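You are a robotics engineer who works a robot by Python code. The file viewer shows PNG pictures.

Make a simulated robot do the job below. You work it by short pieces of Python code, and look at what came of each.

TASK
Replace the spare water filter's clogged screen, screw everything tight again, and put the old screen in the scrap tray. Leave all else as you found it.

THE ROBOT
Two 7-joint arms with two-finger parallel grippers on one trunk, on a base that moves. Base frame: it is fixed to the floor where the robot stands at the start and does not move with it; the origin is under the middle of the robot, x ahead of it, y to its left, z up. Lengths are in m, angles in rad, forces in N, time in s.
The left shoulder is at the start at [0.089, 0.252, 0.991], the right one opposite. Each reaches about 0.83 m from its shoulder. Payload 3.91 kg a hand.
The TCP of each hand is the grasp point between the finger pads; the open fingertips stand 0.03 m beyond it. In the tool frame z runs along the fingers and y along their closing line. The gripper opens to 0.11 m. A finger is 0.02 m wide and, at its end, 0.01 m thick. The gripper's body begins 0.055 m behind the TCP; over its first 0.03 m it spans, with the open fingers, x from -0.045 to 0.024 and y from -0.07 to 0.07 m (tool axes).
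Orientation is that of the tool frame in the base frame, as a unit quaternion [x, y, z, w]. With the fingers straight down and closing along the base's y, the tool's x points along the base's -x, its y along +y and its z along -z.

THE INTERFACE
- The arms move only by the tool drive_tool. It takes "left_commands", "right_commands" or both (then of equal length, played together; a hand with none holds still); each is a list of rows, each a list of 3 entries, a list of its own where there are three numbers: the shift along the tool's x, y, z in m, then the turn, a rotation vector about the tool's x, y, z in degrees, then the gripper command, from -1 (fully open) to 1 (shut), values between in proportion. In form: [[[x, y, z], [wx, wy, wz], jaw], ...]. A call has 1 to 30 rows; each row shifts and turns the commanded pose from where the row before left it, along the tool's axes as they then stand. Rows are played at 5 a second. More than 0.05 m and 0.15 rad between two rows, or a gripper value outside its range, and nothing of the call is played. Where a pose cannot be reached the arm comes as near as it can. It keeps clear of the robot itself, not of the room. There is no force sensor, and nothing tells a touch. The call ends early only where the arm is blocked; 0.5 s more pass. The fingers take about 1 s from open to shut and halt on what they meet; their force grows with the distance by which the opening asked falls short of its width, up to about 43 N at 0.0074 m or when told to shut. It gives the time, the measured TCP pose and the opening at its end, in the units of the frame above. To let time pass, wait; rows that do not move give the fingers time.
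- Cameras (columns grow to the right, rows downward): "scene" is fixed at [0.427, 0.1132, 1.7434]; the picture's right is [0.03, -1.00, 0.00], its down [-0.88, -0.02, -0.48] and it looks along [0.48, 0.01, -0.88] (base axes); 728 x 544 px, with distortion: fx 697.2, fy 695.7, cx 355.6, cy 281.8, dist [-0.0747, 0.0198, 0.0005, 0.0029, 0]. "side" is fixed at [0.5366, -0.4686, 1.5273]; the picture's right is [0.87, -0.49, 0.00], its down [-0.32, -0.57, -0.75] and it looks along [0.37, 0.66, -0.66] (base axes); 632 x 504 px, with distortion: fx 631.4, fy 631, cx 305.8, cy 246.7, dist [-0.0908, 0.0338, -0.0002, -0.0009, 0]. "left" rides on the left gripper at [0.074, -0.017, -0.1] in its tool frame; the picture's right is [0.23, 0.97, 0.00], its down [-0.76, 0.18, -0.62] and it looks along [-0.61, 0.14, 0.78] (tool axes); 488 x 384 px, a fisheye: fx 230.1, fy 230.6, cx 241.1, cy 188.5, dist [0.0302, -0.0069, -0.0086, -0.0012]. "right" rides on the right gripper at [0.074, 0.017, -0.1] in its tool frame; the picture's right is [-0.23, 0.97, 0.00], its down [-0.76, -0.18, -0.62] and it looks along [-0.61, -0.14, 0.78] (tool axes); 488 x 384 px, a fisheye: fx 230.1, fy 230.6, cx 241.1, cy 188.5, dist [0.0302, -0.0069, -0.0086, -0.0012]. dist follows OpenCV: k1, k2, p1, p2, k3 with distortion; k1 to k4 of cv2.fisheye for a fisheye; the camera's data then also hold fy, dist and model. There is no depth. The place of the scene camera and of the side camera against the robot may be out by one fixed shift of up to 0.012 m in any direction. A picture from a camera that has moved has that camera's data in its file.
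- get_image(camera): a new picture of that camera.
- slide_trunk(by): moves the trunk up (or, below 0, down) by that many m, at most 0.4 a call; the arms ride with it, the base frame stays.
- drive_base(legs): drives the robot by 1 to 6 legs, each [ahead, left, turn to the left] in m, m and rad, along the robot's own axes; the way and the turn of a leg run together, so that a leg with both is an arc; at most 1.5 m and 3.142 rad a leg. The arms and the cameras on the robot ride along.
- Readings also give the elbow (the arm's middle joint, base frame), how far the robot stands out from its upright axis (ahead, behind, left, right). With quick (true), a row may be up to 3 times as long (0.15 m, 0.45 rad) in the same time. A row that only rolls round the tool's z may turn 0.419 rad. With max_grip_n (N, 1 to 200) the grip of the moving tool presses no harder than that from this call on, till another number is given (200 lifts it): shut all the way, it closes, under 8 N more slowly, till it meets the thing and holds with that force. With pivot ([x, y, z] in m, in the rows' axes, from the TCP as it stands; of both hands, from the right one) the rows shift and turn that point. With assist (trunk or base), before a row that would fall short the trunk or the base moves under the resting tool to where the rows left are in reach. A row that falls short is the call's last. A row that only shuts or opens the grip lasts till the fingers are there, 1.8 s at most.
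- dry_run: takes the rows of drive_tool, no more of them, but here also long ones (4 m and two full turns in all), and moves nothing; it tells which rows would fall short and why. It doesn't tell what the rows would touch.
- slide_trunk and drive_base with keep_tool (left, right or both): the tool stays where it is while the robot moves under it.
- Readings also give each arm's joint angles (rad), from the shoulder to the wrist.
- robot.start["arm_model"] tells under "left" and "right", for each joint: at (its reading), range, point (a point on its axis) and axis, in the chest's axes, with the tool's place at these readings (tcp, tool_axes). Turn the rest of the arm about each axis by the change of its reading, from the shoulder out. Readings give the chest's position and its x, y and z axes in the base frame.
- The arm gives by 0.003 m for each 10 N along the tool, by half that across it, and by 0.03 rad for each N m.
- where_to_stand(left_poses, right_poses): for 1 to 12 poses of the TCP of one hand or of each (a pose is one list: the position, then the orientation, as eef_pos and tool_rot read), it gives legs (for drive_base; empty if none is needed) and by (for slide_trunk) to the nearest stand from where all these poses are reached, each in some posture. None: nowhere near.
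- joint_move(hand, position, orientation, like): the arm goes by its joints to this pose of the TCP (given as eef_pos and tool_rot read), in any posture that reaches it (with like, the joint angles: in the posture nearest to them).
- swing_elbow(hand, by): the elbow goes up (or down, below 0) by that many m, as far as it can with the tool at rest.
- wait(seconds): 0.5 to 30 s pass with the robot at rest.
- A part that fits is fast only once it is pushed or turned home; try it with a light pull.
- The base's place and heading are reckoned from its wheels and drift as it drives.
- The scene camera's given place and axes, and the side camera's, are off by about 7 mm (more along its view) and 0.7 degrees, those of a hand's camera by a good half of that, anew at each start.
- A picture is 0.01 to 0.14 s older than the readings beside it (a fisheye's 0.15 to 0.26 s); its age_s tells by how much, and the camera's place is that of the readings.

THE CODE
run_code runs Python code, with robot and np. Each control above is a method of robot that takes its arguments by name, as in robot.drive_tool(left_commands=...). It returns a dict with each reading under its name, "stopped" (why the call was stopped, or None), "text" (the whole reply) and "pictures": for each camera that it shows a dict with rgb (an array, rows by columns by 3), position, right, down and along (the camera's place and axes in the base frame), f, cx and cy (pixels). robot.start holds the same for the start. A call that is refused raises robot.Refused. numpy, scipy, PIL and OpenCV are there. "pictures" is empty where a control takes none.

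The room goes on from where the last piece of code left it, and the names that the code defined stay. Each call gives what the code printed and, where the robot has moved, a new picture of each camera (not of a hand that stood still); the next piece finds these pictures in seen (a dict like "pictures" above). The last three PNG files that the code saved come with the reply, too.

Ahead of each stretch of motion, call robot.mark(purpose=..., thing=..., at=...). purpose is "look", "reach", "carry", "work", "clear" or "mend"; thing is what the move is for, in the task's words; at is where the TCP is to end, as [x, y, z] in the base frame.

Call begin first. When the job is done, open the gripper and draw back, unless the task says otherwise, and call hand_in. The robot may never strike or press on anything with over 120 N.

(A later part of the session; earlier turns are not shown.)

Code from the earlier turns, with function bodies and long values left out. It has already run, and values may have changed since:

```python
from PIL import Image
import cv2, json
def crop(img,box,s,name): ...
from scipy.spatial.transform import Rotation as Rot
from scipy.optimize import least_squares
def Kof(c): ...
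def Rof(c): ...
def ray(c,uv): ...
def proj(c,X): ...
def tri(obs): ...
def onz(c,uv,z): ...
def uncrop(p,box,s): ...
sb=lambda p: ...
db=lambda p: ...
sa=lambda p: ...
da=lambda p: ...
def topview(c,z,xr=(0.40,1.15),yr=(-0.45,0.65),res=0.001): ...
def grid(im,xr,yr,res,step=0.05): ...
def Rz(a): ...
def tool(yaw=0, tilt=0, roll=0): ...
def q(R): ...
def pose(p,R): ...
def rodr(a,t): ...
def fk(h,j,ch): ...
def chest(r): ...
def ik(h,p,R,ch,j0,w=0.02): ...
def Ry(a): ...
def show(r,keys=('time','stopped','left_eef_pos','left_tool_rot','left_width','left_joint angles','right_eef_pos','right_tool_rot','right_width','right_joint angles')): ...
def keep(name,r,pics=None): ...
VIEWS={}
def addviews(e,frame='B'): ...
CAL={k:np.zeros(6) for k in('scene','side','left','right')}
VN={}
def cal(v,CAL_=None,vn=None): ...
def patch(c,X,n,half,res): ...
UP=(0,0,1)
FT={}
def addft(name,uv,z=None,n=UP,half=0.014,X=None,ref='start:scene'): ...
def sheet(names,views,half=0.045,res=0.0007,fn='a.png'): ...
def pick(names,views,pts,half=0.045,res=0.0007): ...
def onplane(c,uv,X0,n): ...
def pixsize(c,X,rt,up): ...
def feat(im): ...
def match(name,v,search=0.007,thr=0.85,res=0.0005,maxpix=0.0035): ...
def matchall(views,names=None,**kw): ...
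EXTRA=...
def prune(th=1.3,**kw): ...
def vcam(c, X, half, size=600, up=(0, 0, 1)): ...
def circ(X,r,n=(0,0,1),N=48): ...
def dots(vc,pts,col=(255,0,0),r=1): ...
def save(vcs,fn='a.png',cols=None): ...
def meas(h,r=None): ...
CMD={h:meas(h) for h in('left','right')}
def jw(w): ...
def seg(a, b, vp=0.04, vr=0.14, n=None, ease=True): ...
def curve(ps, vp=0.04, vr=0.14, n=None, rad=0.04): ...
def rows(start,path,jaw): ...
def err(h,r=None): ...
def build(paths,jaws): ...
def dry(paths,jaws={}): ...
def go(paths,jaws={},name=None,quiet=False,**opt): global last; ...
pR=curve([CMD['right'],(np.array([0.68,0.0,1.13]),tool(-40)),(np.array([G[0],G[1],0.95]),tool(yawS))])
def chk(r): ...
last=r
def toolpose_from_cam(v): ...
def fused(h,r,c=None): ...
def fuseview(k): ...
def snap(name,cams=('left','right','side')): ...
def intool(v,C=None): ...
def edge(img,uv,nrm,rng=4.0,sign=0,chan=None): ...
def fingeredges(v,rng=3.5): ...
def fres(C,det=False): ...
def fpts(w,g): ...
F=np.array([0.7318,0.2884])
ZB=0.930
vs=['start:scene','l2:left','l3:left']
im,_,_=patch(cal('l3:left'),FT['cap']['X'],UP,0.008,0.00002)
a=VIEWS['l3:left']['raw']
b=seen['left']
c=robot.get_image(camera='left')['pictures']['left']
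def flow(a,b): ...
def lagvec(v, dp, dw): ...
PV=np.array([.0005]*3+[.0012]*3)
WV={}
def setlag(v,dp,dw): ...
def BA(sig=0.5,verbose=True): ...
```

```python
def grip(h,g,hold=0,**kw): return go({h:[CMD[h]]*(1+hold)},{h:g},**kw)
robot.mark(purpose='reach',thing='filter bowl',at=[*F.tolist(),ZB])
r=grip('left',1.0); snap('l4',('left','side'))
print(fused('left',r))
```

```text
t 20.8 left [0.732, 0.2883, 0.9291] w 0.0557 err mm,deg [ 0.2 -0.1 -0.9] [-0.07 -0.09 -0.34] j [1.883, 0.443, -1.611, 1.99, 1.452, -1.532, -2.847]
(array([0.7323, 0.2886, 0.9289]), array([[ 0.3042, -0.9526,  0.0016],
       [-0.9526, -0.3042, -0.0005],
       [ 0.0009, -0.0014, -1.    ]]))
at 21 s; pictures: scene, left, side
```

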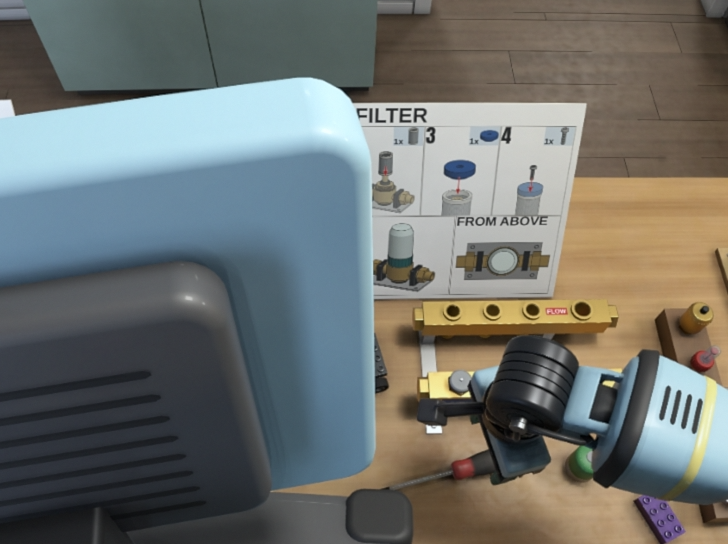

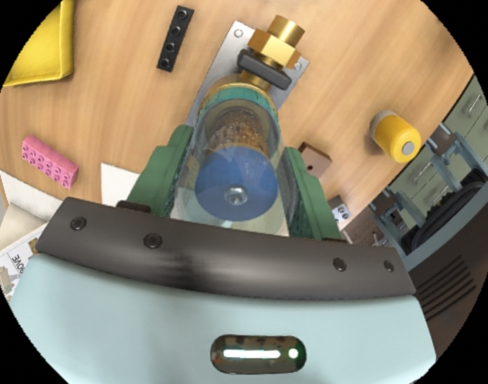

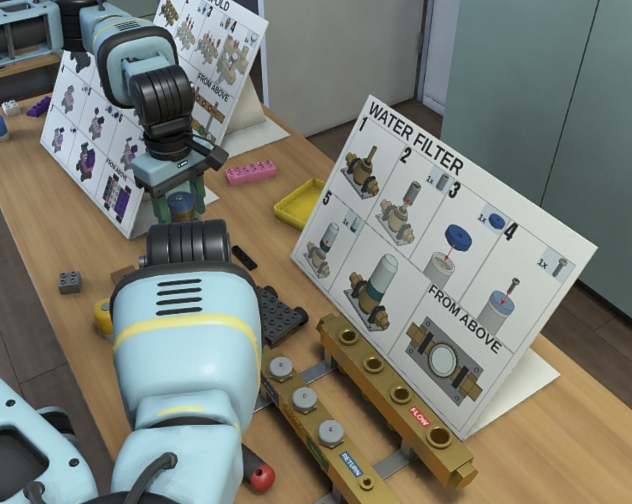

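```python
def rollpath(h,deg,step=18.,hold=1,dz=0.0):
    # turn about the tool's z by -deg (deg>0: counter-clockwise seen from above), eased
    p,R=CMD[h]; n=max(2,int(np.ceil(abs(deg)/step*1.25))); t=np.arange(1,n+1)/n; t=0.5*t+0.5*(3*t**2-2*t**3)
    out=[(p+np.array([0,0,dz*s]),R@Rz(-deg*s)) for s in t]; return out+[out[-1]]*hold
def rows(start,path,jaw):
    out=[]; p,R=start; jaws=jaw if np.ndim(jaw) else [jaw]*len(path)
    for (p2,R2),g in zip(path,jaws):
        d=R.T@(p2-p); w=np.degrees(Rot.from_matrix(R.T@R2).as_rotvec()); d[abs(d)<1e-9]=0; w[abs(w)<1e-7]=0
        out.append([d.tolist(),w.tolist(),float(g)]); p,R=p2,R2
    return out
robot.mark(purpose='work',thing='filter bowl',at=[*F.tolist(),ZB])
r=go({'left':rollpath('left',20,7)}); snap('l5',('left',))
out=[]
for v in('l4:left','l5:left'): 
    im,_,_=patch(cal(v),np.array([*F,0.8076]),UP,0.12,0.0004); out.append(dict(rgb=im))
save(out)
```

```text
t 22.5 left [0.7318, 0.2881, 0.9292] w 0.0557 err mm,deg [ 0.  -0.3 -0.8] [ 0.    0.   -0.31] j [1.866, 0.443, -1.59, 1.991, 1.442, -1.55, -2.499]
at 23 s; pictures: scene, left, side, a.png
```

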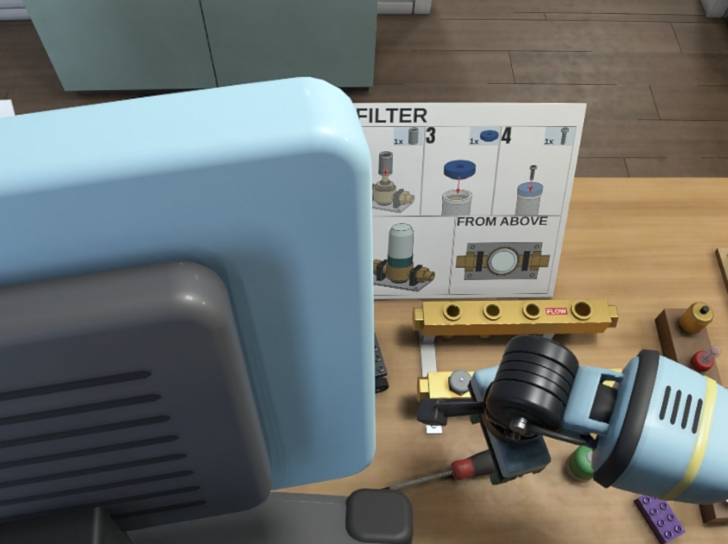

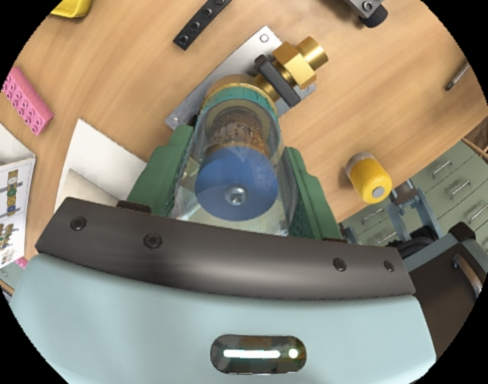

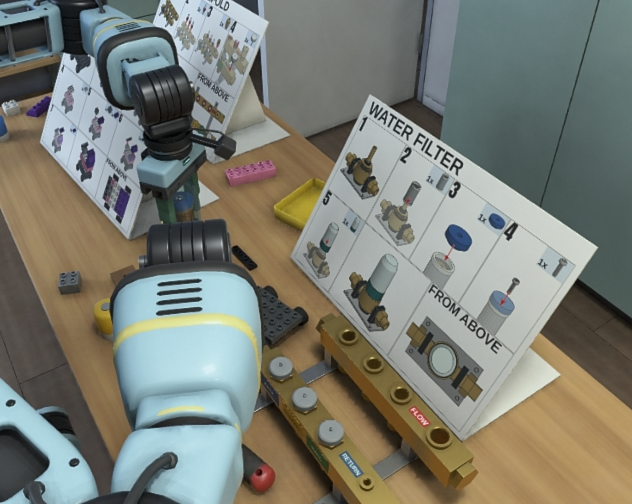

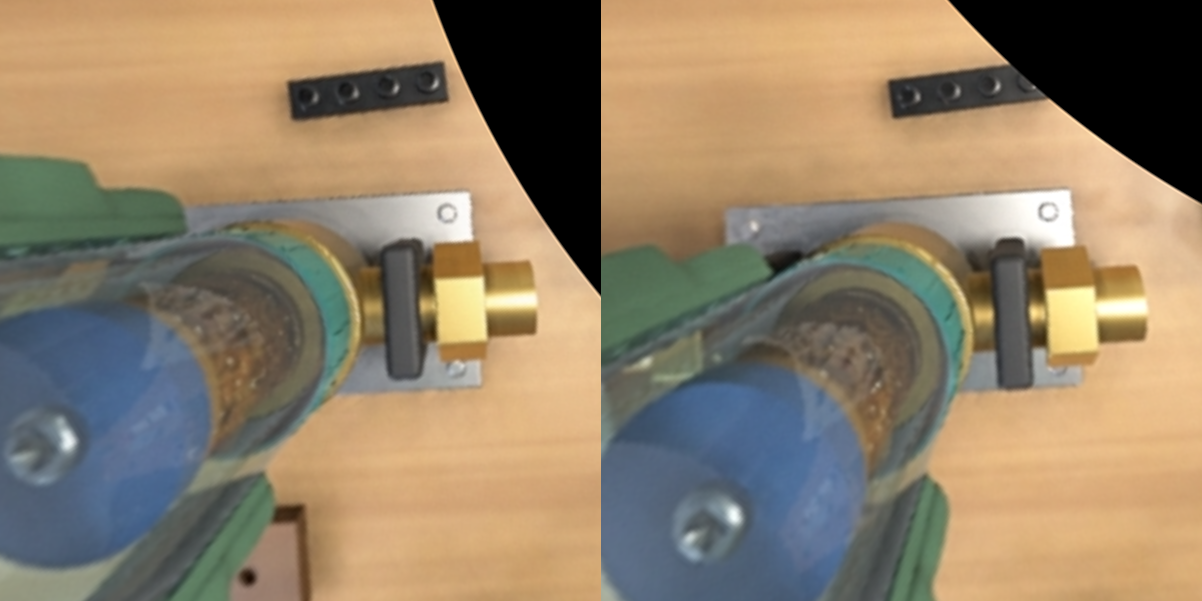

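```python
r=go({'left':rollpath('left',155,18)}); snap('l6',('left',)); print(fused('left',r)[0])
r=go({'left':rollpath('left',158,18)}); snap('l7',('left',)); print(fused('left',r)[0]); print([l for l in r['text'].split('\n') if 'allow' in l])
save([dict(rgb=cv2.resize(VIEWS[v]['c']['rgb'][40:260,160:320],None,fx=2.3,fy=2.3,interpolation=cv2.INTER_CUBIC)) for v in('l4:left','l5:left','l6:left','l7:left')])
```

```text
t 25.1 left [0.7324, 0.2874, 0.9297] w 0.0557 err mm,deg [ 0.6 -1.  -0.3] [-0.09  0.07  0.07] j [1.74, 0.435, -1.461, 1.983, 1.375, -1.663, 0.188]
[0.7325 0.2874 0.9301]
t 27.7 left [0.7329, 0.2894, 0.9308] w 0.0557 err mm,deg [1.1 1.  0.8] [-0.01 -0.16  0.08] j [1.623, 0.417, -1.325, 1.99, 1.302, -1.785, 2.922]
[0.7322 0.2892 0.9309]
["left joints allow a turn about the tool's z of: [5.934, -0.175]"]
at 28 s; pictures: scene, left, side, a.png
```

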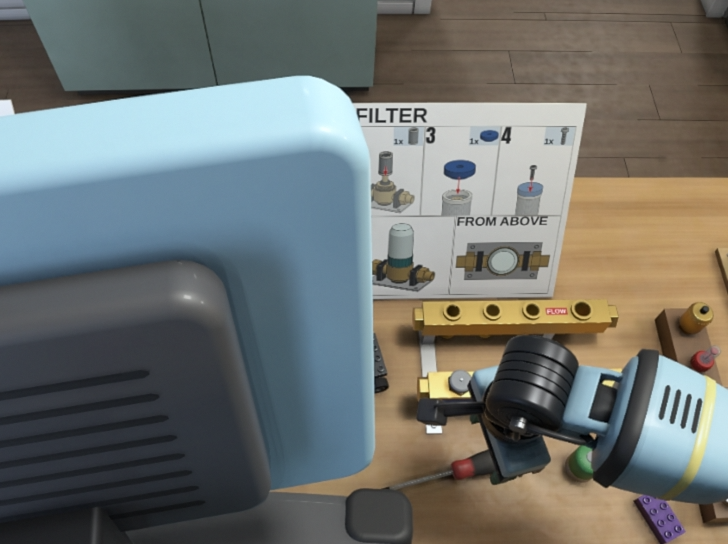

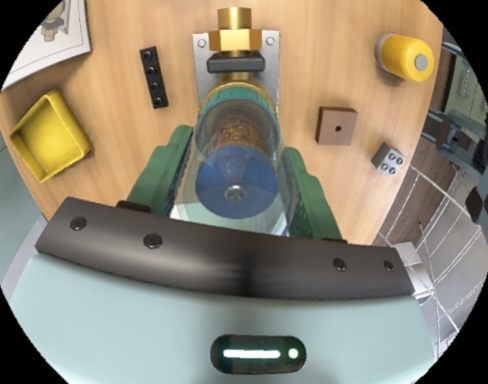

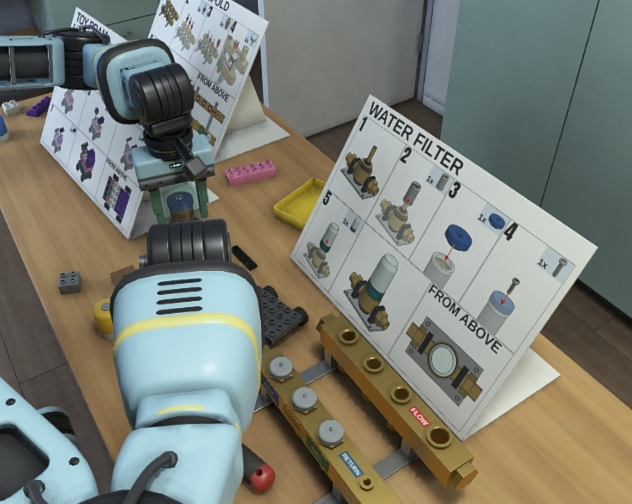

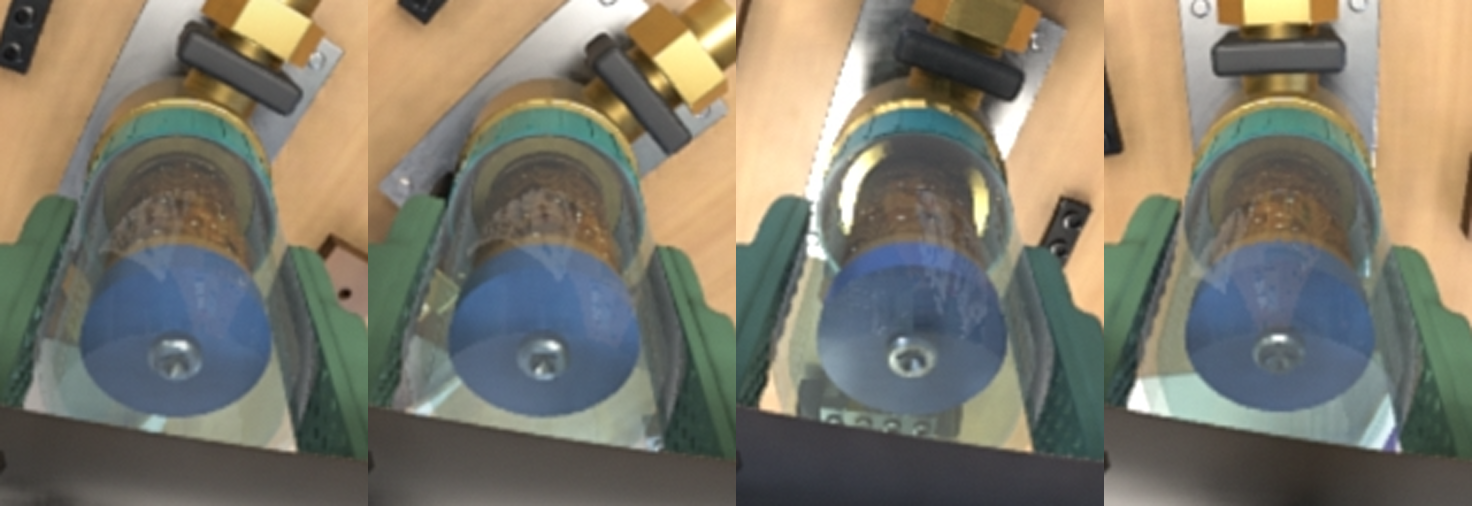

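```python
print(last['text']); snap('l7',('side',))
Sc,Dc=cal('start:scene'),cal('start:side')
pTR=tri([(Sc,(70,250)),(Dc,(181,79))])[0]; pBR=tri([(Sc,(129,441)),(Dc,(129,238))])[0]; pTL=onz(Dc,(77,8),pTR[2]); pBL=onz(Dc,(40,147),pBR[2])
nP=np.cross(pTR-pBR,pBL-pBR); nP/=np.linalg.norm(nP); nP*=np.sign(nP[2]); print(pTR,pTL,pBR,pBL,nP)
CARD=np.array([pBR+(pTR-pBR)*a+(pBL-pBR)*b for a in np.linspace(0,1,30) for b in np.linspace(0,1,40)])
def cardclear(r):
    _,_,pts,_=fk('left',r['left_joint angles'],chest(r)); return [round(float(np.linalg.norm(CARD-(pts[3]+(pts[5]-pts[3])*t),axis=1).min()),3) for t in np.linspace(0,1,7)],pts[3]
print(cardclear(last)); print(cardclear(VIEWS['l4:left']['r']))
save([dict(rgb=cv2.resize(VIEWS[v]['c']['rgb'][0:260,0:260],None,fx=2.8,fy=2.8,interpolation=cv2.INTER_CUBIC)) for v in('start:side','l7:side')])
```

```text
time: 27.7
left_eef_pos: [0.7329, 0.2894, 0.9308]
left_tool_rot: [-0.65, 0.76, -0.001, 0.001]
left_width: 0.0557
left_joint angles: [1.623, 0.417, -1.325, 1.99, 1.302, -1.785, 2.922]
left_elbow: [0.6813, 0.5875, 1.0656]
right_eef_pos: [0.64, -0.0627, 0.9505]
right_tool_rot: [0.6, 0.8, -0.002, 0.0]
right_width: 0.0645
right_joint angles: [2.059, 1.297, -1.772, 2.492, -1.66, 1.478, -0.66]
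right_elbow: [0.5011, -0.3342, 1.1701]
left joints allow a turn about the tool's z of: [5.934, -0.175]
trunk travel left (down, up): [-0.43, 0.085]
robot x, y, heading: [0.326, 0.228, -0.007]
stands out: [0.463, 0.28, 0.425, 0.629]
chest position: [0.3644, 0.2294, 1.1759]
chest axes: [[0.9163, -0.0039, -0.4005], [0.0042, 1.0, -0.0002], [0.4005, -0.0015, 0.9163]]
[0.8066 0.4289 1.0648] [0.7371 0.8407 1.0648] [0.6605 0.4028 0.809 ] [0.585  0.7938 0.809 ] [-0.8492 -0.1639  0.502 ]
([0.079, 0.085, 0.091, 0.097, 0.106, 0.132, 0.169], array([0.6826, 0.5883, 1.0634]))
([0.102, 0.104, 0.105, 0.107, 0.111, 0.132, 0.167], array([0.6979, 0.5957, 1.1341]))
at 28 s; pictures: a.png
```

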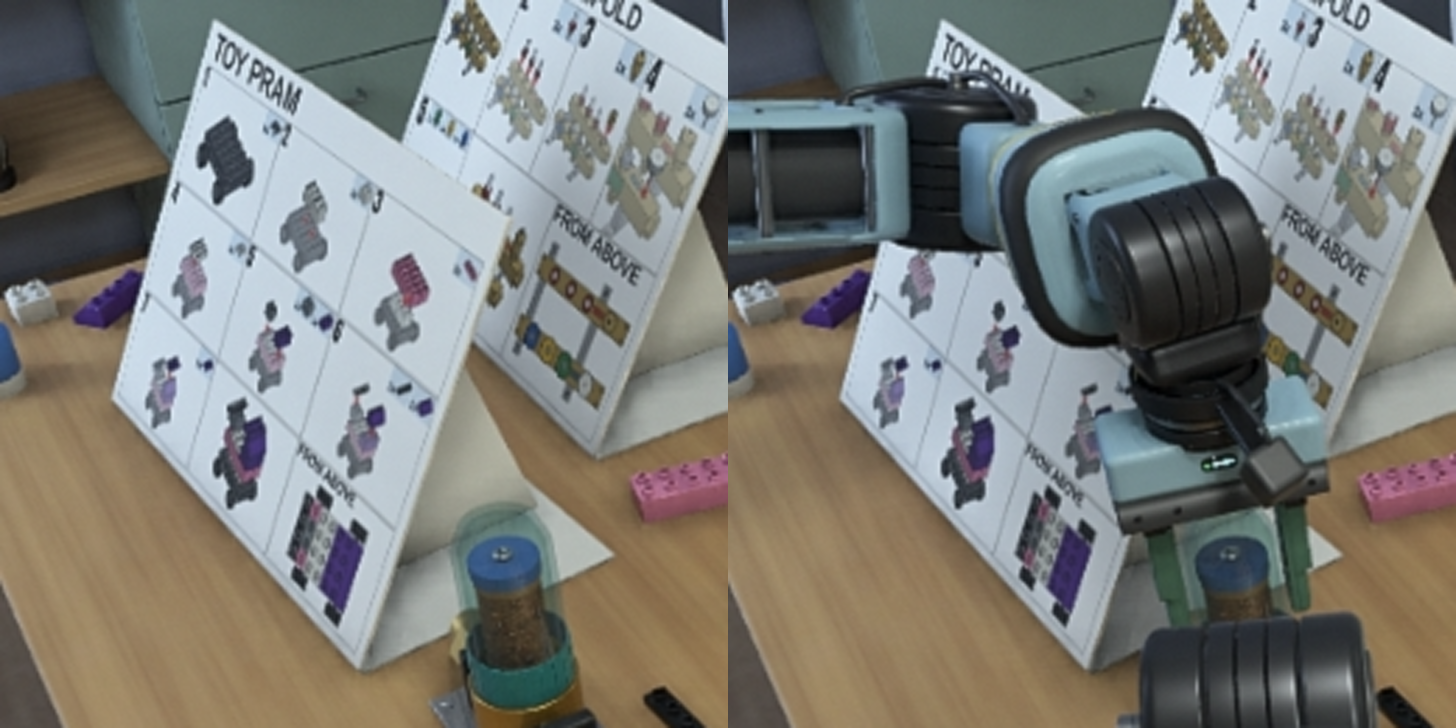

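```python
def shift(h,d,n=2,hold=1):
    p,R=CMD[h]; out=seg((p,R),(p+np.array(d,float),R),n=n); return out+[out[-1]]*hold
r=go({'left':shift('left',[0,0,0.005])}); snap('l8',('left',)); print(fused('left',r)[0])
```

```text
t 28.4 left [0.7329, 0.2894, 0.9308] w 0.0557 err mm,deg [ 1.1  1.  -4.2] [-0.01 -0.16  0.24] j [1.623, 0.419, -1.323, 1.993, 1.302, -1.785, 2.927]
[0.733  0.2894 0.931 ]
at 28 s; pictures: scene, side
```

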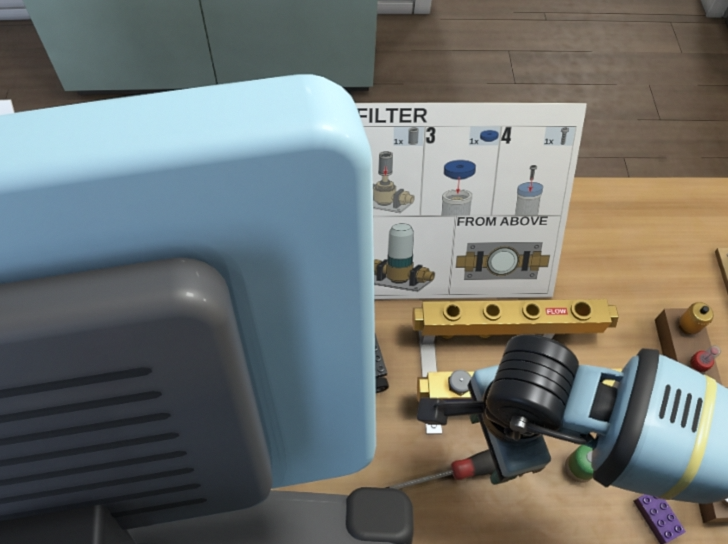

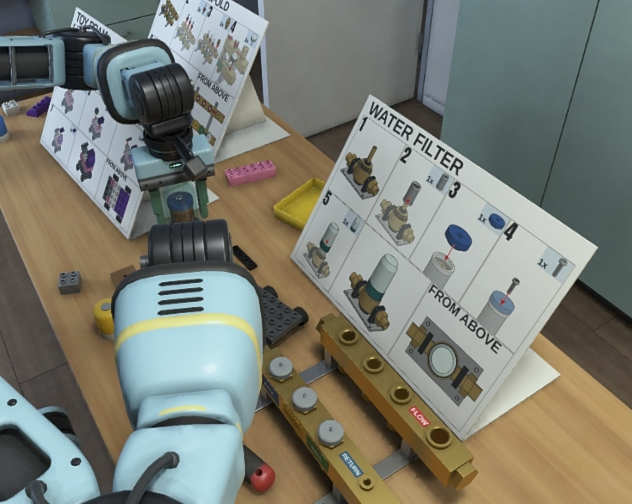

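```python
F=np.array([0.7325,0.2884])
robot.mark(purpose='work',thing='filter bowl',at=[*F.tolist(),0.931])
p=[(np.array([*F,0.931]),CMD['left'][1])]*2
sv=CMD['left']; CMD['left']=p[-1]; p+=rollpath('left',-333,22,hold=0); CMD['left']=sv
r=go({'left':p},{'left':jw(0.074)}); print(cardclear(r))
r=robot.swing_elbow(hand='left',by=0.06); last=r; print(r['text']); print(err('left'),cardclear(r))
```

```text
t 33.6 left [0.7316, 0.2884, 0.9305] w 0.074 err mm,deg [-0.9  0.  -0.5] [ 0.09 -0.07 -0.18] j [1.895, 0.44, -1.63, 1.984, 1.461, -1.517, -2.847]
([0.107, 0.108, 0.109, 0.11, 0.113, 0.133, 0.168], array([0.6976, 0.5948, 1.1411]))
time: 34.7
left_eef_pos: [0.7316, 0.2885, 0.9305]
left_tool_rot: [0.809, -0.588, 0.0, -0.002]
left_width: 0.074
left_joint angles: [2.096, 0.41, -1.843, 1.986, 1.574, -1.323, -2.834]
left_elbow: [0.7011, 0.5872, 1.1979]
right_eef_pos: [0.6402, -0.0633, 0.9506]
right_tool_rot: [0.601, 0.8, -0.001, 0.001]
right_width: 0.0645
right_joint angles: [2.059, 1.297, -1.772, 2.492, -1.66, 1.478, -0.66]
right_elbow: [0.499, -0.3348, 1.1711]
trunk travel left (down, up): [-0.43, 0.085]
robot x, y, heading: [0.326, 0.228, -0.007]
stands out: [0.466, 0.28, 0.424, 0.629]
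chest position: [0.3642, 0.2295, 1.1775]
chest axes: [[0.9167, -0.0039, -0.3997], [0.0042, 1.0, 0.0], [0.3997, -0.0017, 0.9167]]
(array([-0.9,  0.1, -0.5]), array([ 0.1854, -0.1347, -0.0211])) ([0.153, 0.144, 0.136, 0.13, 0.126, 0.14, 0.169], array([0.6996, 0.5863, 1.1976]))
at 35 s; pictures: scene, left, side
```

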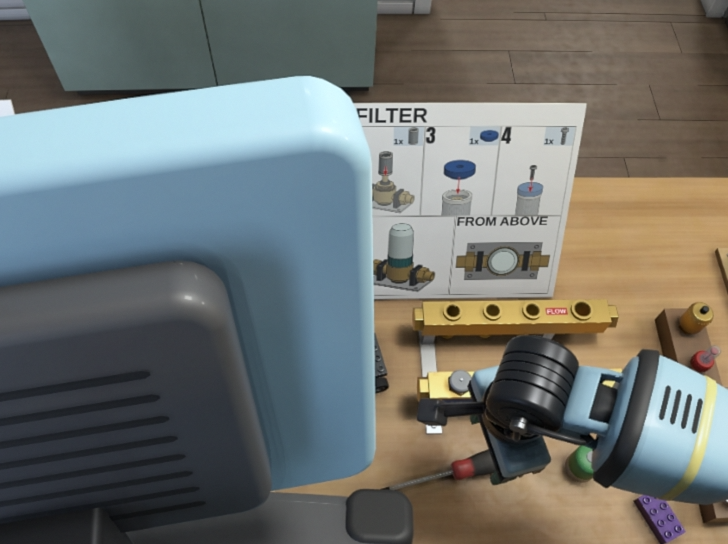

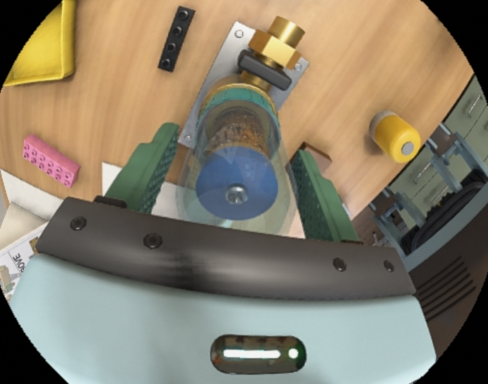

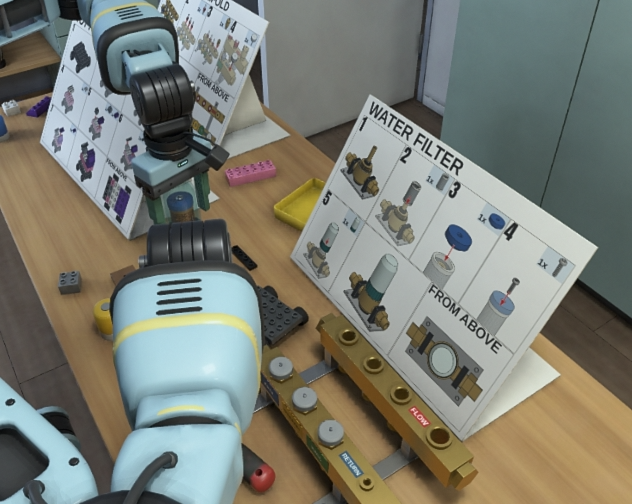

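```python
snap('l9',('left',))
r=grip('left',1.0); z0=fused('left',r)[0]; print(z0)
turned=333; first=True
for k in range(3):
    p=[]
    if first: p=shift('left',[0,0,0.005],n=1,hold=0)
    sv=CMD['left']
    if p: CMD['left']=p[-1]
    p+=rollpath('left',111,19,hold=1); CMD['left']=sv; first=False
    r=go({'left':p}); turned+=111; snap('l10_%d'%k,('left',)); z=fused('left',r)[0]; print(turned,z,(z-z0)*1000)
    if z[2]-z0[2]>0.0038: break
```

```text
t 35.7 left [0.7314, 0.2884, 0.9306] w 0.0564 err mm,deg [-1.1  0.  -0.4] [ 0.03 -0.16 -0.18] j [2.094, 0.41, -1.841, 1.986, 1.574, -1.325, -2.834]
[0.7314 0.2885 0.9311]
t 38.0 left [0.732, 0.288, 0.9316] w 0.0564 err mm,deg [-0.5 -0.4 -4.4] [0.07 0.15 0.26] j [2.108, 0.408, -1.855, 1.988, 1.587, -1.311, -0.89]
444 [0.7316 0.2882 0.9319] [ 0.1736 -0.2473  0.8499]
t 39.9 left [0.7327, 0.2882, 0.9333] w 0.0564 err mm,deg [ 0.2 -0.2 -2.7] [-0.25 -0.05  0.09] j [2.108, 0.408, -1.861, 1.986, 1.585, -1.302, 1.044]
555 [0.7328 0.2882 0.9327] [ 1.3721 -0.2381  1.6501]
t 41.8 left [0.7324, 0.2881, 0.9327] w 0.0564 err mm,deg [-0.1 -0.3 -3.3] [-0.01 -0.16  0.08] j [2.154, 0.4, -1.887, 1.993, 1.609, -1.281, 2.985]
666 [0.7323 0.2885 0.9329] [0.8972 0.0429 1.8349]
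at 42 s; pictures: scene, left, side
```

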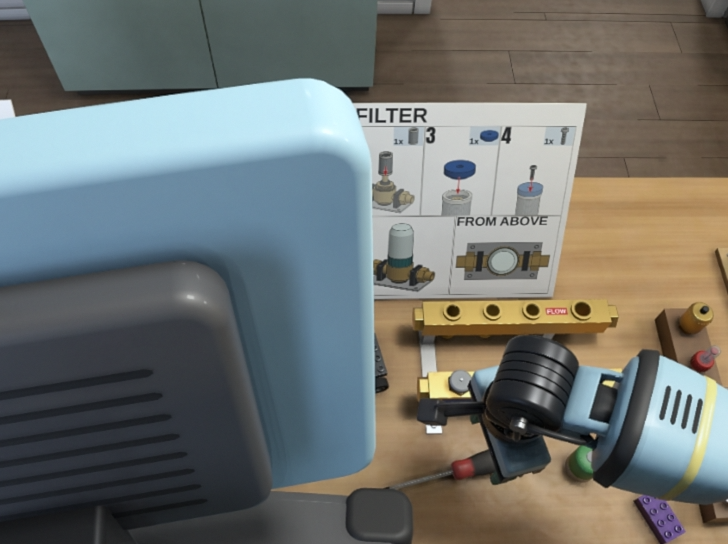

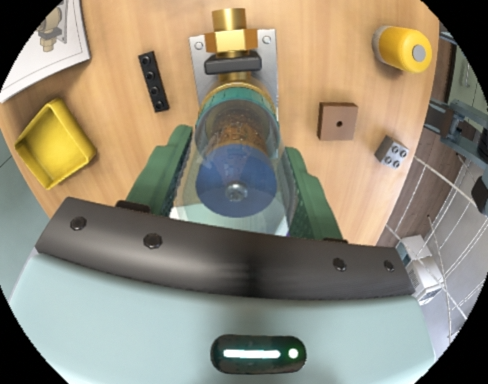

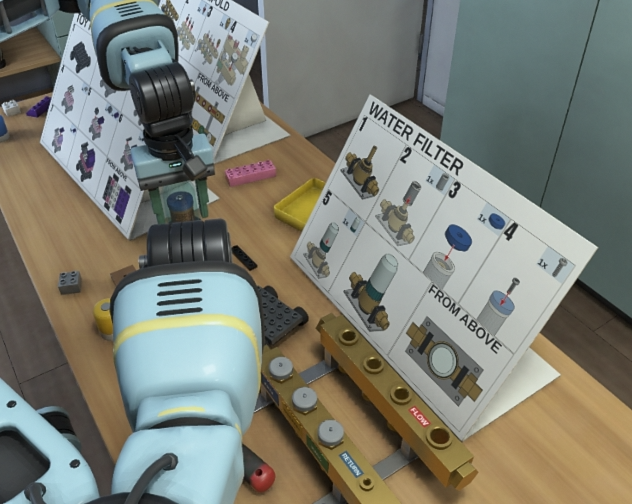

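```python
def chain(h,*makers):
    sv=CMD[h]; out=[]
    for m in makers:
        out+=m(); CMD[h]=out[-1]
    CMD[h]=sv; return out
robot.mark(purpose='work',thing='filter bowl',at=[*F.tolist(),0.938])
p=chain('left',lambda:[(np.array([*F,0.933]),CMD['left'][1])]*2,lambda:rollpath('left',-333,22,hold=0))
r=go({'left':p},{'left':jw(0.074)}); print(cardclear(r))
r=grip('left',1.0); z0=fused('left',r)[0]; print(z0); snap('l11',('left',))
for k in range(3):
    p=chain('left',lambda:shift('left',[0,0,0.006],n=1,hold=0),lambda:rollpath('left',110,19)) if k==0 else rollpath('left',110,19)
    r=go({'left':p}); turned+=110; snap('l12_%d'%k,('left',)); z=fused('left',r)[0]; print(turned,z,(z-z0)*1000,cardclear(r)[0][0])
    if z[2]-z0[2]>0.004: break
```

```text
t 46.3 left [0.7323, 0.2878, 0.933] w 0.0746 err mm,deg [-0.2 -0.6  0. ] [ 0.35 -0.11  0.07] j [2.096, 0.408, -1.843, 1.986, 1.576, -1.325, -2.829]
([0.153, 0.144, 0.137, 0.13, 0.126, 0.141, 0.17], array([0.7002, 0.5852, 1.1981]))
t 47.2 left [0.7323, 0.2878, 0.933] w 0.057 err mm,deg [-0.2 -0.6  0. ] [ 0.35 -0.11 -0.02] j [2.096, 0.408, -1.843, 1.986, 1.576, -1.326, -2.829]
[0.7323 0.2879 0.9329]
t 49.6 left [0.7343, 0.288, 0.9346] w 0.057 err mm,deg [ 1.8 -0.4 -4.4] [0.07 0.15 0.07] j [2.133, 0.403, -1.866, 1.988, 1.606, -1.302, -0.915]
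776 [0.7337 0.288  0.9345] [1.4406 0.1082 1.6874] 0.159
t 51.6 left [0.7316, 0.288, 0.9351] w 0.057 err mm,deg [-0.9 -0.4 -3.9] [-0.22  0.06  0.09] j [2.145, 0.403, -1.881, 1.991, 1.611, -1.283, 1.005]
886 [0.7319 0.2883 0.9347] [-0.38    0.3894  1.8896] 0.163
t 53.5 left [0.7322, 0.2877, 0.9355] w 0.057 err mm,deg [-0.3 -0.7 -3.5] [-0.11 -0.23  0.14] j [2.171, 0.389, -1.922, 1.99, 1.623, -1.246, 2.929]
996 [0.7322 0.2881 0.9353] [-0.0941  0.167   2.4466] 0.174
at 53 s; pictures: scene, left, side
```

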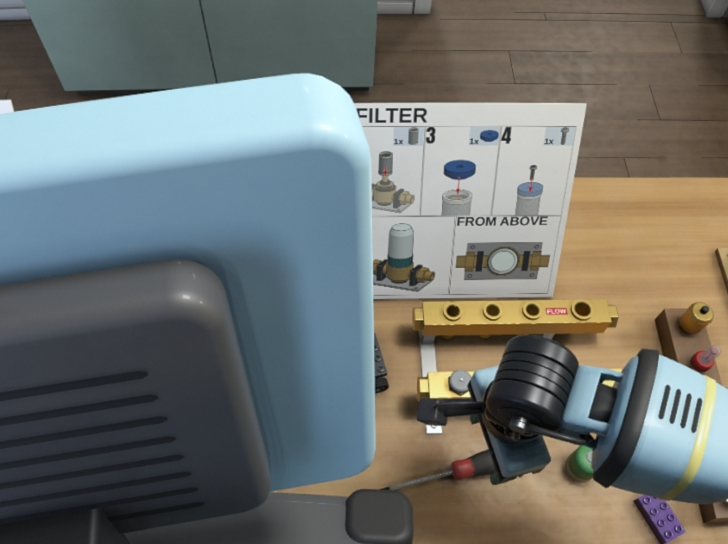

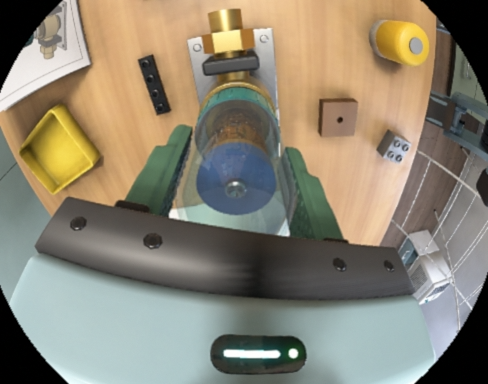

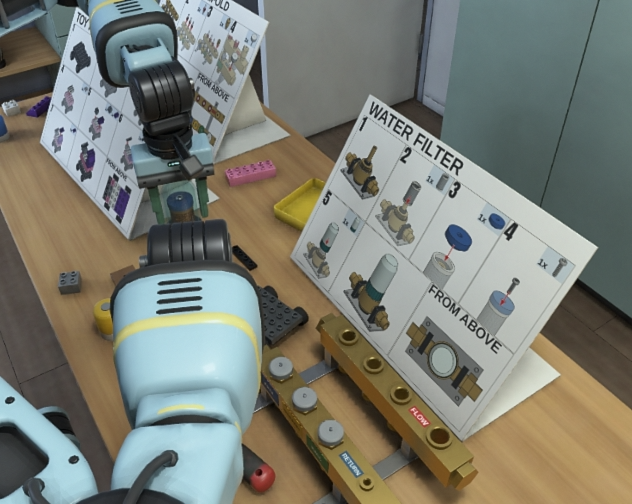

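```python
robot.mark(purpose='work',thing='filter bowl',at=[*F.tolist(),0.941])
p=chain('left',lambda:[(np.array([*F,0.935]),CMD['left'][1])]*2,lambda:rollpath('left',-330,22,hold=0))
r=go({'left':p},{'left':jw(0.074)}); print(cardclear(r))
r=grip('left',1.0); z0=fused('left',r)[0]; print(z0); snap('l13',('left',))
for k in range(3):
    p=chain('left',lambda:shift('left',[0,0,0.006],n=1,hold=0),lambda:rollpath('left',110,19)) if k==0 else rollpath('left',110,19)
    r=go({'left':p}); turned+=110; snap('l14_%d'%k,('left',)); z=fused('left',r)[0]; print(turned,z,(z-z0)*1000,cardclear(r)[0][0])
    if z[2]-z0[2]>0.004: break
```

```text
t 58.1 left [0.7339, 0.2895, 0.9351] w 0.0739 err mm,deg [1.4 1.1 0.1] [-0.09  0.07  0.07] j [2.105, 0.414, -1.843, 1.984, 1.587, -1.321, -2.84]
([0.155, 0.146, 0.138, 0.131, 0.127, 0.14, 0.169], array([0.6997, 0.5857, 1.1998]))
t 59.1 left [0.7323, 0.2899, 0.9351] w 0.0574 err mm,deg [-0.2  1.5  0.1] [-0.03  0.16 -0.02] j [2.103, 0.414, -1.843, 1.986, 1.588, -1.321, -2.84]
[0.7323 0.2892 0.9348]
t 61.3 left [0.7318, 0.2875, 0.9353] w 0.0574 err mm,deg [-0.7 -0.9 -5.7] [-0.11 -0.04  0.17] j [2.136, 0.405, -1.873, 1.993, 1.602, -1.29, -0.909]
1106 [0.7318 0.2874 0.9352] [-0.4548 -1.7597  0.3958] 0.162
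t 63.2 left [0.7336, 0.2877, 0.9356] w 0.0574 err mm,deg [ 1.1 -0.7 -5.4] [ 0.08 -0.14  0.06] j [2.154, 0.391, -1.911, 1.983, 1.616, -1.258, 1.004]
1216 [0.7333 0.2875 0.9355] [ 0.9975 -1.6855  0.7174] 0.172
t 65.1 left [0.7329, 0.2889, 0.9358] w 0.0568 err mm,deg [ 0.4  0.5 -5.2] [0.09 0.07 0.14] j [2.196, 0.379, -1.957, 1.983, 1.648, -1.216, 2.918]
1326 [0.7327 0.2888 0.9357] [ 0.3753 -0.4215  0.9394] 0.184
at 65 s; pictures: scene, side
```

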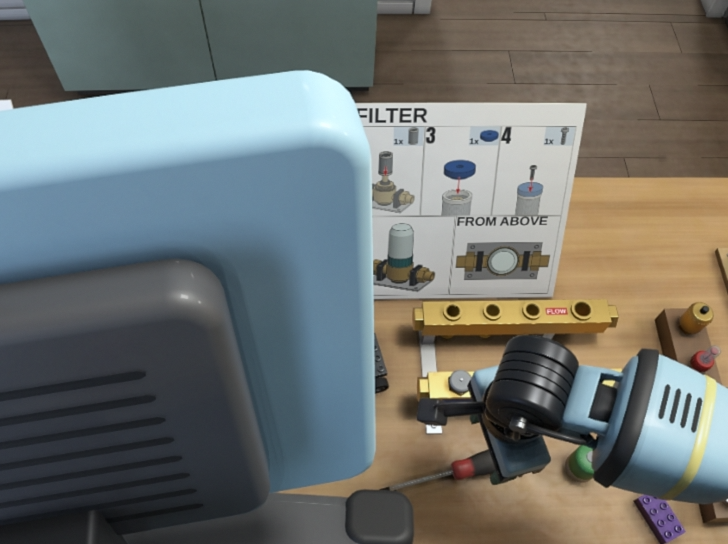

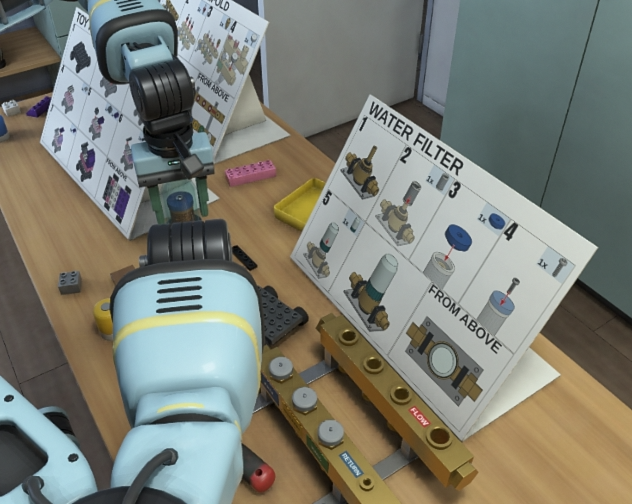

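```python
def unwrap(v,X0,r,z0,z1,half=70,res=0.0001):
    c=cal(v); d=c['position'][:2]-X0; a0=np.arctan2(d[1],d[0]); a=a0+np.radians(np.linspace(-half,half,360)); z=np.arange(z1,z0,-res)
    Z,A=np.meshgrid(z,a,indexing='ij'); uv=proj(c,np.stack([X0[0]+r*np.cos(A.ravel()),X0[1]+r*np.sin(A.ravel()),Z.ravel()],1)).astype(np.float32)
    im=cv2.remap(c['rgb'],uv[:,0].reshape(Z.shape),uv[:,1].reshape(Z.shape),cv2.INTER_CUBIC)
    for zz in np.arange(np.ceil(z0*200)/200,z1,0.005):
        y=int(round((z1-zz)/res)); cv2.line(im,(0,y),(14,y),(255,0,0),1); cv2.line(im,(176,y),(184,y),(255,0,0),1); cv2.putText(im,'%.3f'%zz,(16,y+4),0,0.35,(255,255,255),1)
    cv2.putText(im,v,(200,12),0,0.45,(255,255,0),1); return dict(rgb=im)
save([unwrap(v,F,0.029,0.85,0.91,50) for v in('l4:left','l9:left','l11:left','l13:left','l7:left','l10_2:left','l12_2:left','l14_2:left')],cols=4)
snap('l14',('side',))
save([vcam(cal(v),[*F,0.94],0.05,700) for v in('start:side','l14:side')],'b.png')
```

```text
at 65 s; pictures: a.png, b.png
```

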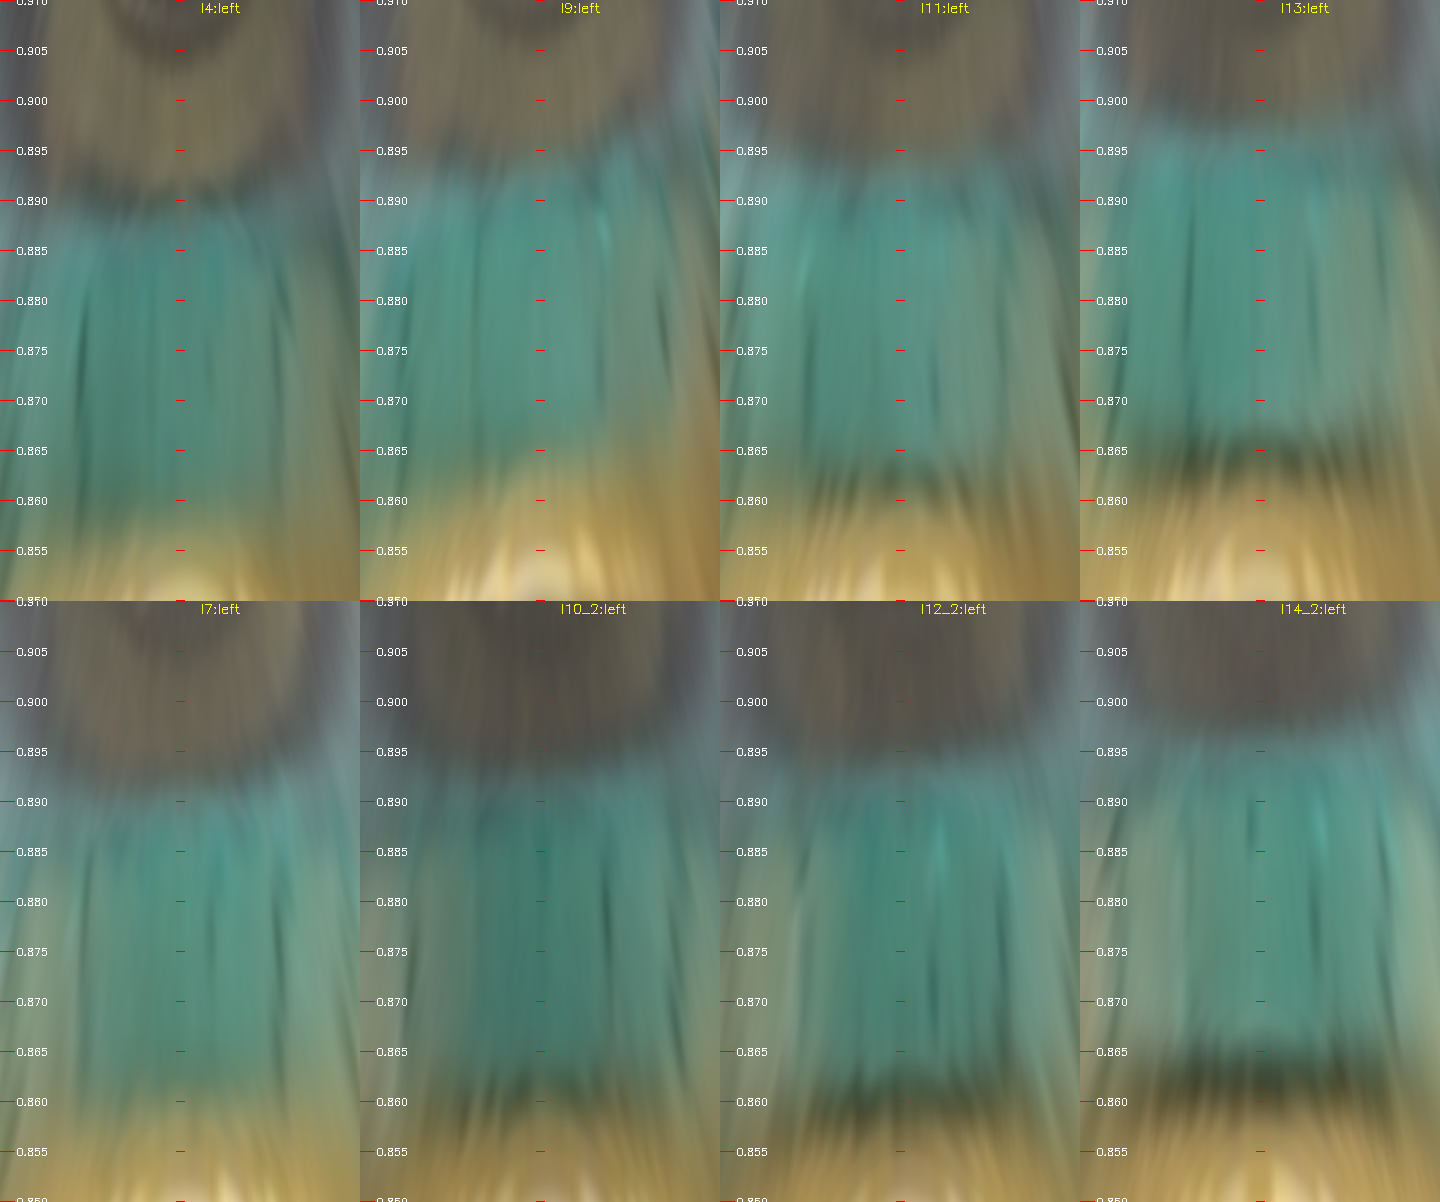

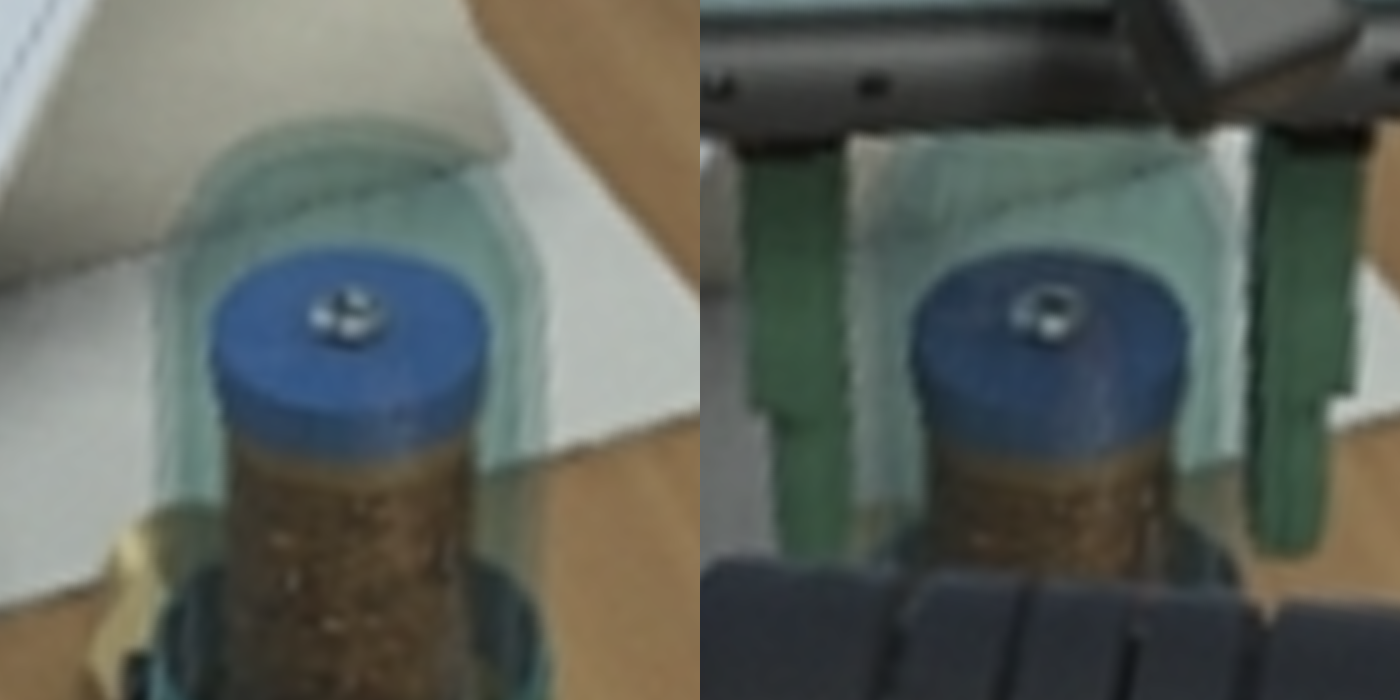

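```python
def blueness(im):
    f=im.astype(float); return 100*(f[...,2]-f[...,0])/(f[...,2]+f[...,0]+10)+100*(f[...,2]-f[...,1])/(f[...,2]+f[...,1]+10)
def fitcap(c,X0,r0=0.0195,rng=4,angs=np.arange(-75,76,7.5),show=False):
    # far edge of the cap's top face, in the frame of camera c (z along the cap's axis); r fixed
    d=X0[:2]-c['position'][:2]; a0=np.arctan2(d[1],d[0]); a=a0+np.radians(angs); e=np.stack([np.cos(a),np.sin(a),0*a],1); X=np.array(X0,float); ch=blueness(c['rgb'])
    for it in range(2):
        uv=proj(c,X+r0*e); t=proj(c,X+r0*e+1e-4*np.stack([-e[:,1],e[:,0],0*a],1))-uv; n=np.stack([-t[:,1],t[:,0]],1); n/=np.linalg.norm(n,axis=1)[:,None]; n*=np.sign((n*(proj(c,X+(r0+1e-3)*e)-uv)).sum(1))[:,None]
        E=np.array([edge(c['rgb'],p_,n_,rng if it==0 else 2,sign=-1,chan=ch)[0] for p_,n_ in zip(uv,n)])
        s=least_squares(lambda x:((proj(c,np.r_[x,X[2]]+r0*e)-E)*n).sum(1),X[:2],loss='soft_l1',f_scale=0.3,x_scale=1e-3); X[:2]=s.x
    return X,float(np.median(abs(s.fun)))
for v in ['l4','l5','l6','l7','l8','l9','l10_0','l10_1','l10_2','l11','l12_0','l12_1','l12_2','l13','l14_0','l14_1','l14_2']:
    k=v+':left'; c=intool(k); p,R=VIEWS[k]['tool']; X,e=fitcap(c,np.array([0,0,-0.0135+(p[2]-0.929)])); 
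    im=c['rgb'].astype(float); tl=im[...,1]-im[...,0]
    col=np.mean([edge(None if False else c['rgb'],np.array([x,99.5]),np.array([0,1.]),4,sign=-1,chan=tl)[0][1] for x in range(232,246,2)])
    bot=np.mean([edge(c['rgb'],np.array([x,87.]),np.array([0,1.]),4,sign=1,chan=tl)[0][1] for x in range(232,246,2)])
    print(v.ljust(6),'tcp z %.4f'%p[2],'cap px',proj(c,X)[0].round(2),'cap in tool',(X*1000).round(1),round(e,2),'collar top %.2f bottom %.2f'%(col,bot))
```

```text
l4     tcp z 0.9291 cap px [235.62 193.44] cap in tool [ -1.3   0.3 -13.4] 0.25 collar top 98.15 bottom 86.60
l5     tcp z 0.9295 cap px [235.53 193.19] cap in tool [ -1.5   0.3 -13. ] 0.2 collar top 98.24 bottom 86.51
l6     tcp z 0.9304 cap px [235.45 192.98] cap in tool [ -2.1   0.4 -12.1] 0.27 collar top 97.08 bottom 86.67
l7     tcp z 0.9310 cap px [236.09 190.97] cap in tool [ -1.3   0.5 -11.5] 0.14 collar top 97.93 bottom 86.55
l8     tcp z 0.9311 cap px [236.06 190.9 ] cap in tool [ -1.3   0.5 -11.4] 0.19 collar top 97.92 bottom 86.51
l9     tcp z 0.9310 cap px [236.01 192.89] cap in tool [ -2.6   0.8 -11.5] 0.22 collar top 99.11 bottom 87.50
l10_0  tcp z 0.9319 cap px [235.63 191.84] cap in tool [ -2.6   0.6 -10.6] 0.13 collar top 98.91 bottom 86.47
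l10_1  tcp z 0.9327 cap px [234.97 191.1 ] cap in tool [-2.9  0.3 -9.8] 0.22 collar top 98.10 bottom 86.80
l10_2  tcp z 0.9328 cap px [236.08 189.85] cap in tool [-2.   0.7 -9.7] 0.16 collar top 98.58 bottom 86.88
l11    tcp z 0.9330 cap px [235.2  189.87] cap in tool [-2.3  0.3 -9.5] 0.24 collar top 98.94 bottom 86.97
l12_0  tcp z 0.9346 cap px [235.5  189.45] cap in tool [-3.3  0.6 -7.9] 0.11 collar top 98.69 bottom 86.65
l12_1  tcp z 0.9348 cap px [234.86 188.51] cap in tool [-3.   0.2 -7.7] 0.24 collar top 98.17 bottom 86.81
l12_2  tcp z 0.9353 cap px [235.95 187.43] cap in tool [-2.5  0.7 -7.2] 0.24 collar top 98.83 bottom 86.91
l13    tcp z 0.9348 cap px [235.89 187.08] cap in tool [-1.9  0.5 -7.7] 0.21 collar top 98.05 bottom 86.02
l14_0  tcp z 0.9352 cap px [235.98 186.28] cap in tool [-1.7  0.5 -7.3] 0.13 collar top 98.22 bottom 85.61
l14_1  tcp z 0.9356 cap px [235.47 185.42] cap in tool [-1.6  0.2 -6.9] 0.2 collar top 97.62 bottom 85.81
l14_2  tcp z 0.9360 cap px [236.53 184.29] cap in tool [-1.   0.7 -6.5] 0.21 collar top 98.00 bottom 85.73
at 65 s; pictures: none, as the robot has not moved
```

```python
robot.mark(purpose='work',thing='filter bowl',at=[*F.tolist(),0.943])
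p=chain('left',lambda:[(np.array([*F,0.9365]),CMD['left'][1])]*2,lambda:rollpath('left',-330,22,hold=0))
r=go({'left':p},{'left':jw(0.074)}); print(cardclear(r))
r=grip('left',1.0); z0=fused('left',r)[0]; print(z0); snap('l15',('left',))
for k in range(3):
    p=chain('left',lambda:shift('left',[0,0,0.006],n=1,hold=0),lambda:rollpath('left',110,19)) if k==0 else rollpath('left',110,19)
    r=go({'left':p}); turned+=110; snap('l16_%d'%k,('left',)); z=fused('left',r)[0]; print(turned,z,(z-z0)*1000,cardclear(r)[0][0])
    if z[2]-z0[2]>0.004: break
```

```text
t 69.7 left [0.732, 0.2885, 0.9362] w 0.0742 err mm,deg [-0.5  0.1 -0.3] [ 0.    0.   -0.27] j [2.124, 0.41, -1.852, 1.991, 1.599, -1.314, -2.838]
([0.159, 0.15, 0.142, 0.134, 0.13, 0.143, 0.171], array([0.6994, 0.5858, 1.2047]))
t 70.7 left [0.7323, 0.2886, 0.9361] w 0.0571 err mm,deg [-0.2  0.2 -0.4] [ 0.    0.   -0.18] j [2.124, 0.41, -1.852, 1.991, 1.599, -1.314, -2.836]
[0.7321 0.2886 0.9366]
t 72.9 left [0.732, 0.287, 0.937] w 0.0571 err mm,deg [-0.5 -1.4 -5.5] [-0.04  0.11  0.17] j [2.154, 0.4, -1.885, 1.991, 1.62, -1.281, -0.911]
1436 [0.7317 0.2872 0.9373] [-0.3372 -1.385   0.7483] 0.167
t 74.9 left [0.732, 0.2893, 0.9423] w 0.0571 err mm,deg [-0.5  0.9 -0.2] [ 0.11 -0.03  0.31] j [2.183, 0.389, -1.923, 1.986, 1.644, -1.246, 1.0]
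1546 [0.732  0.2889 0.9423] [-0.0846  0.334   5.7296] 0.181
at 75 s; pictures: scene, left, side
```

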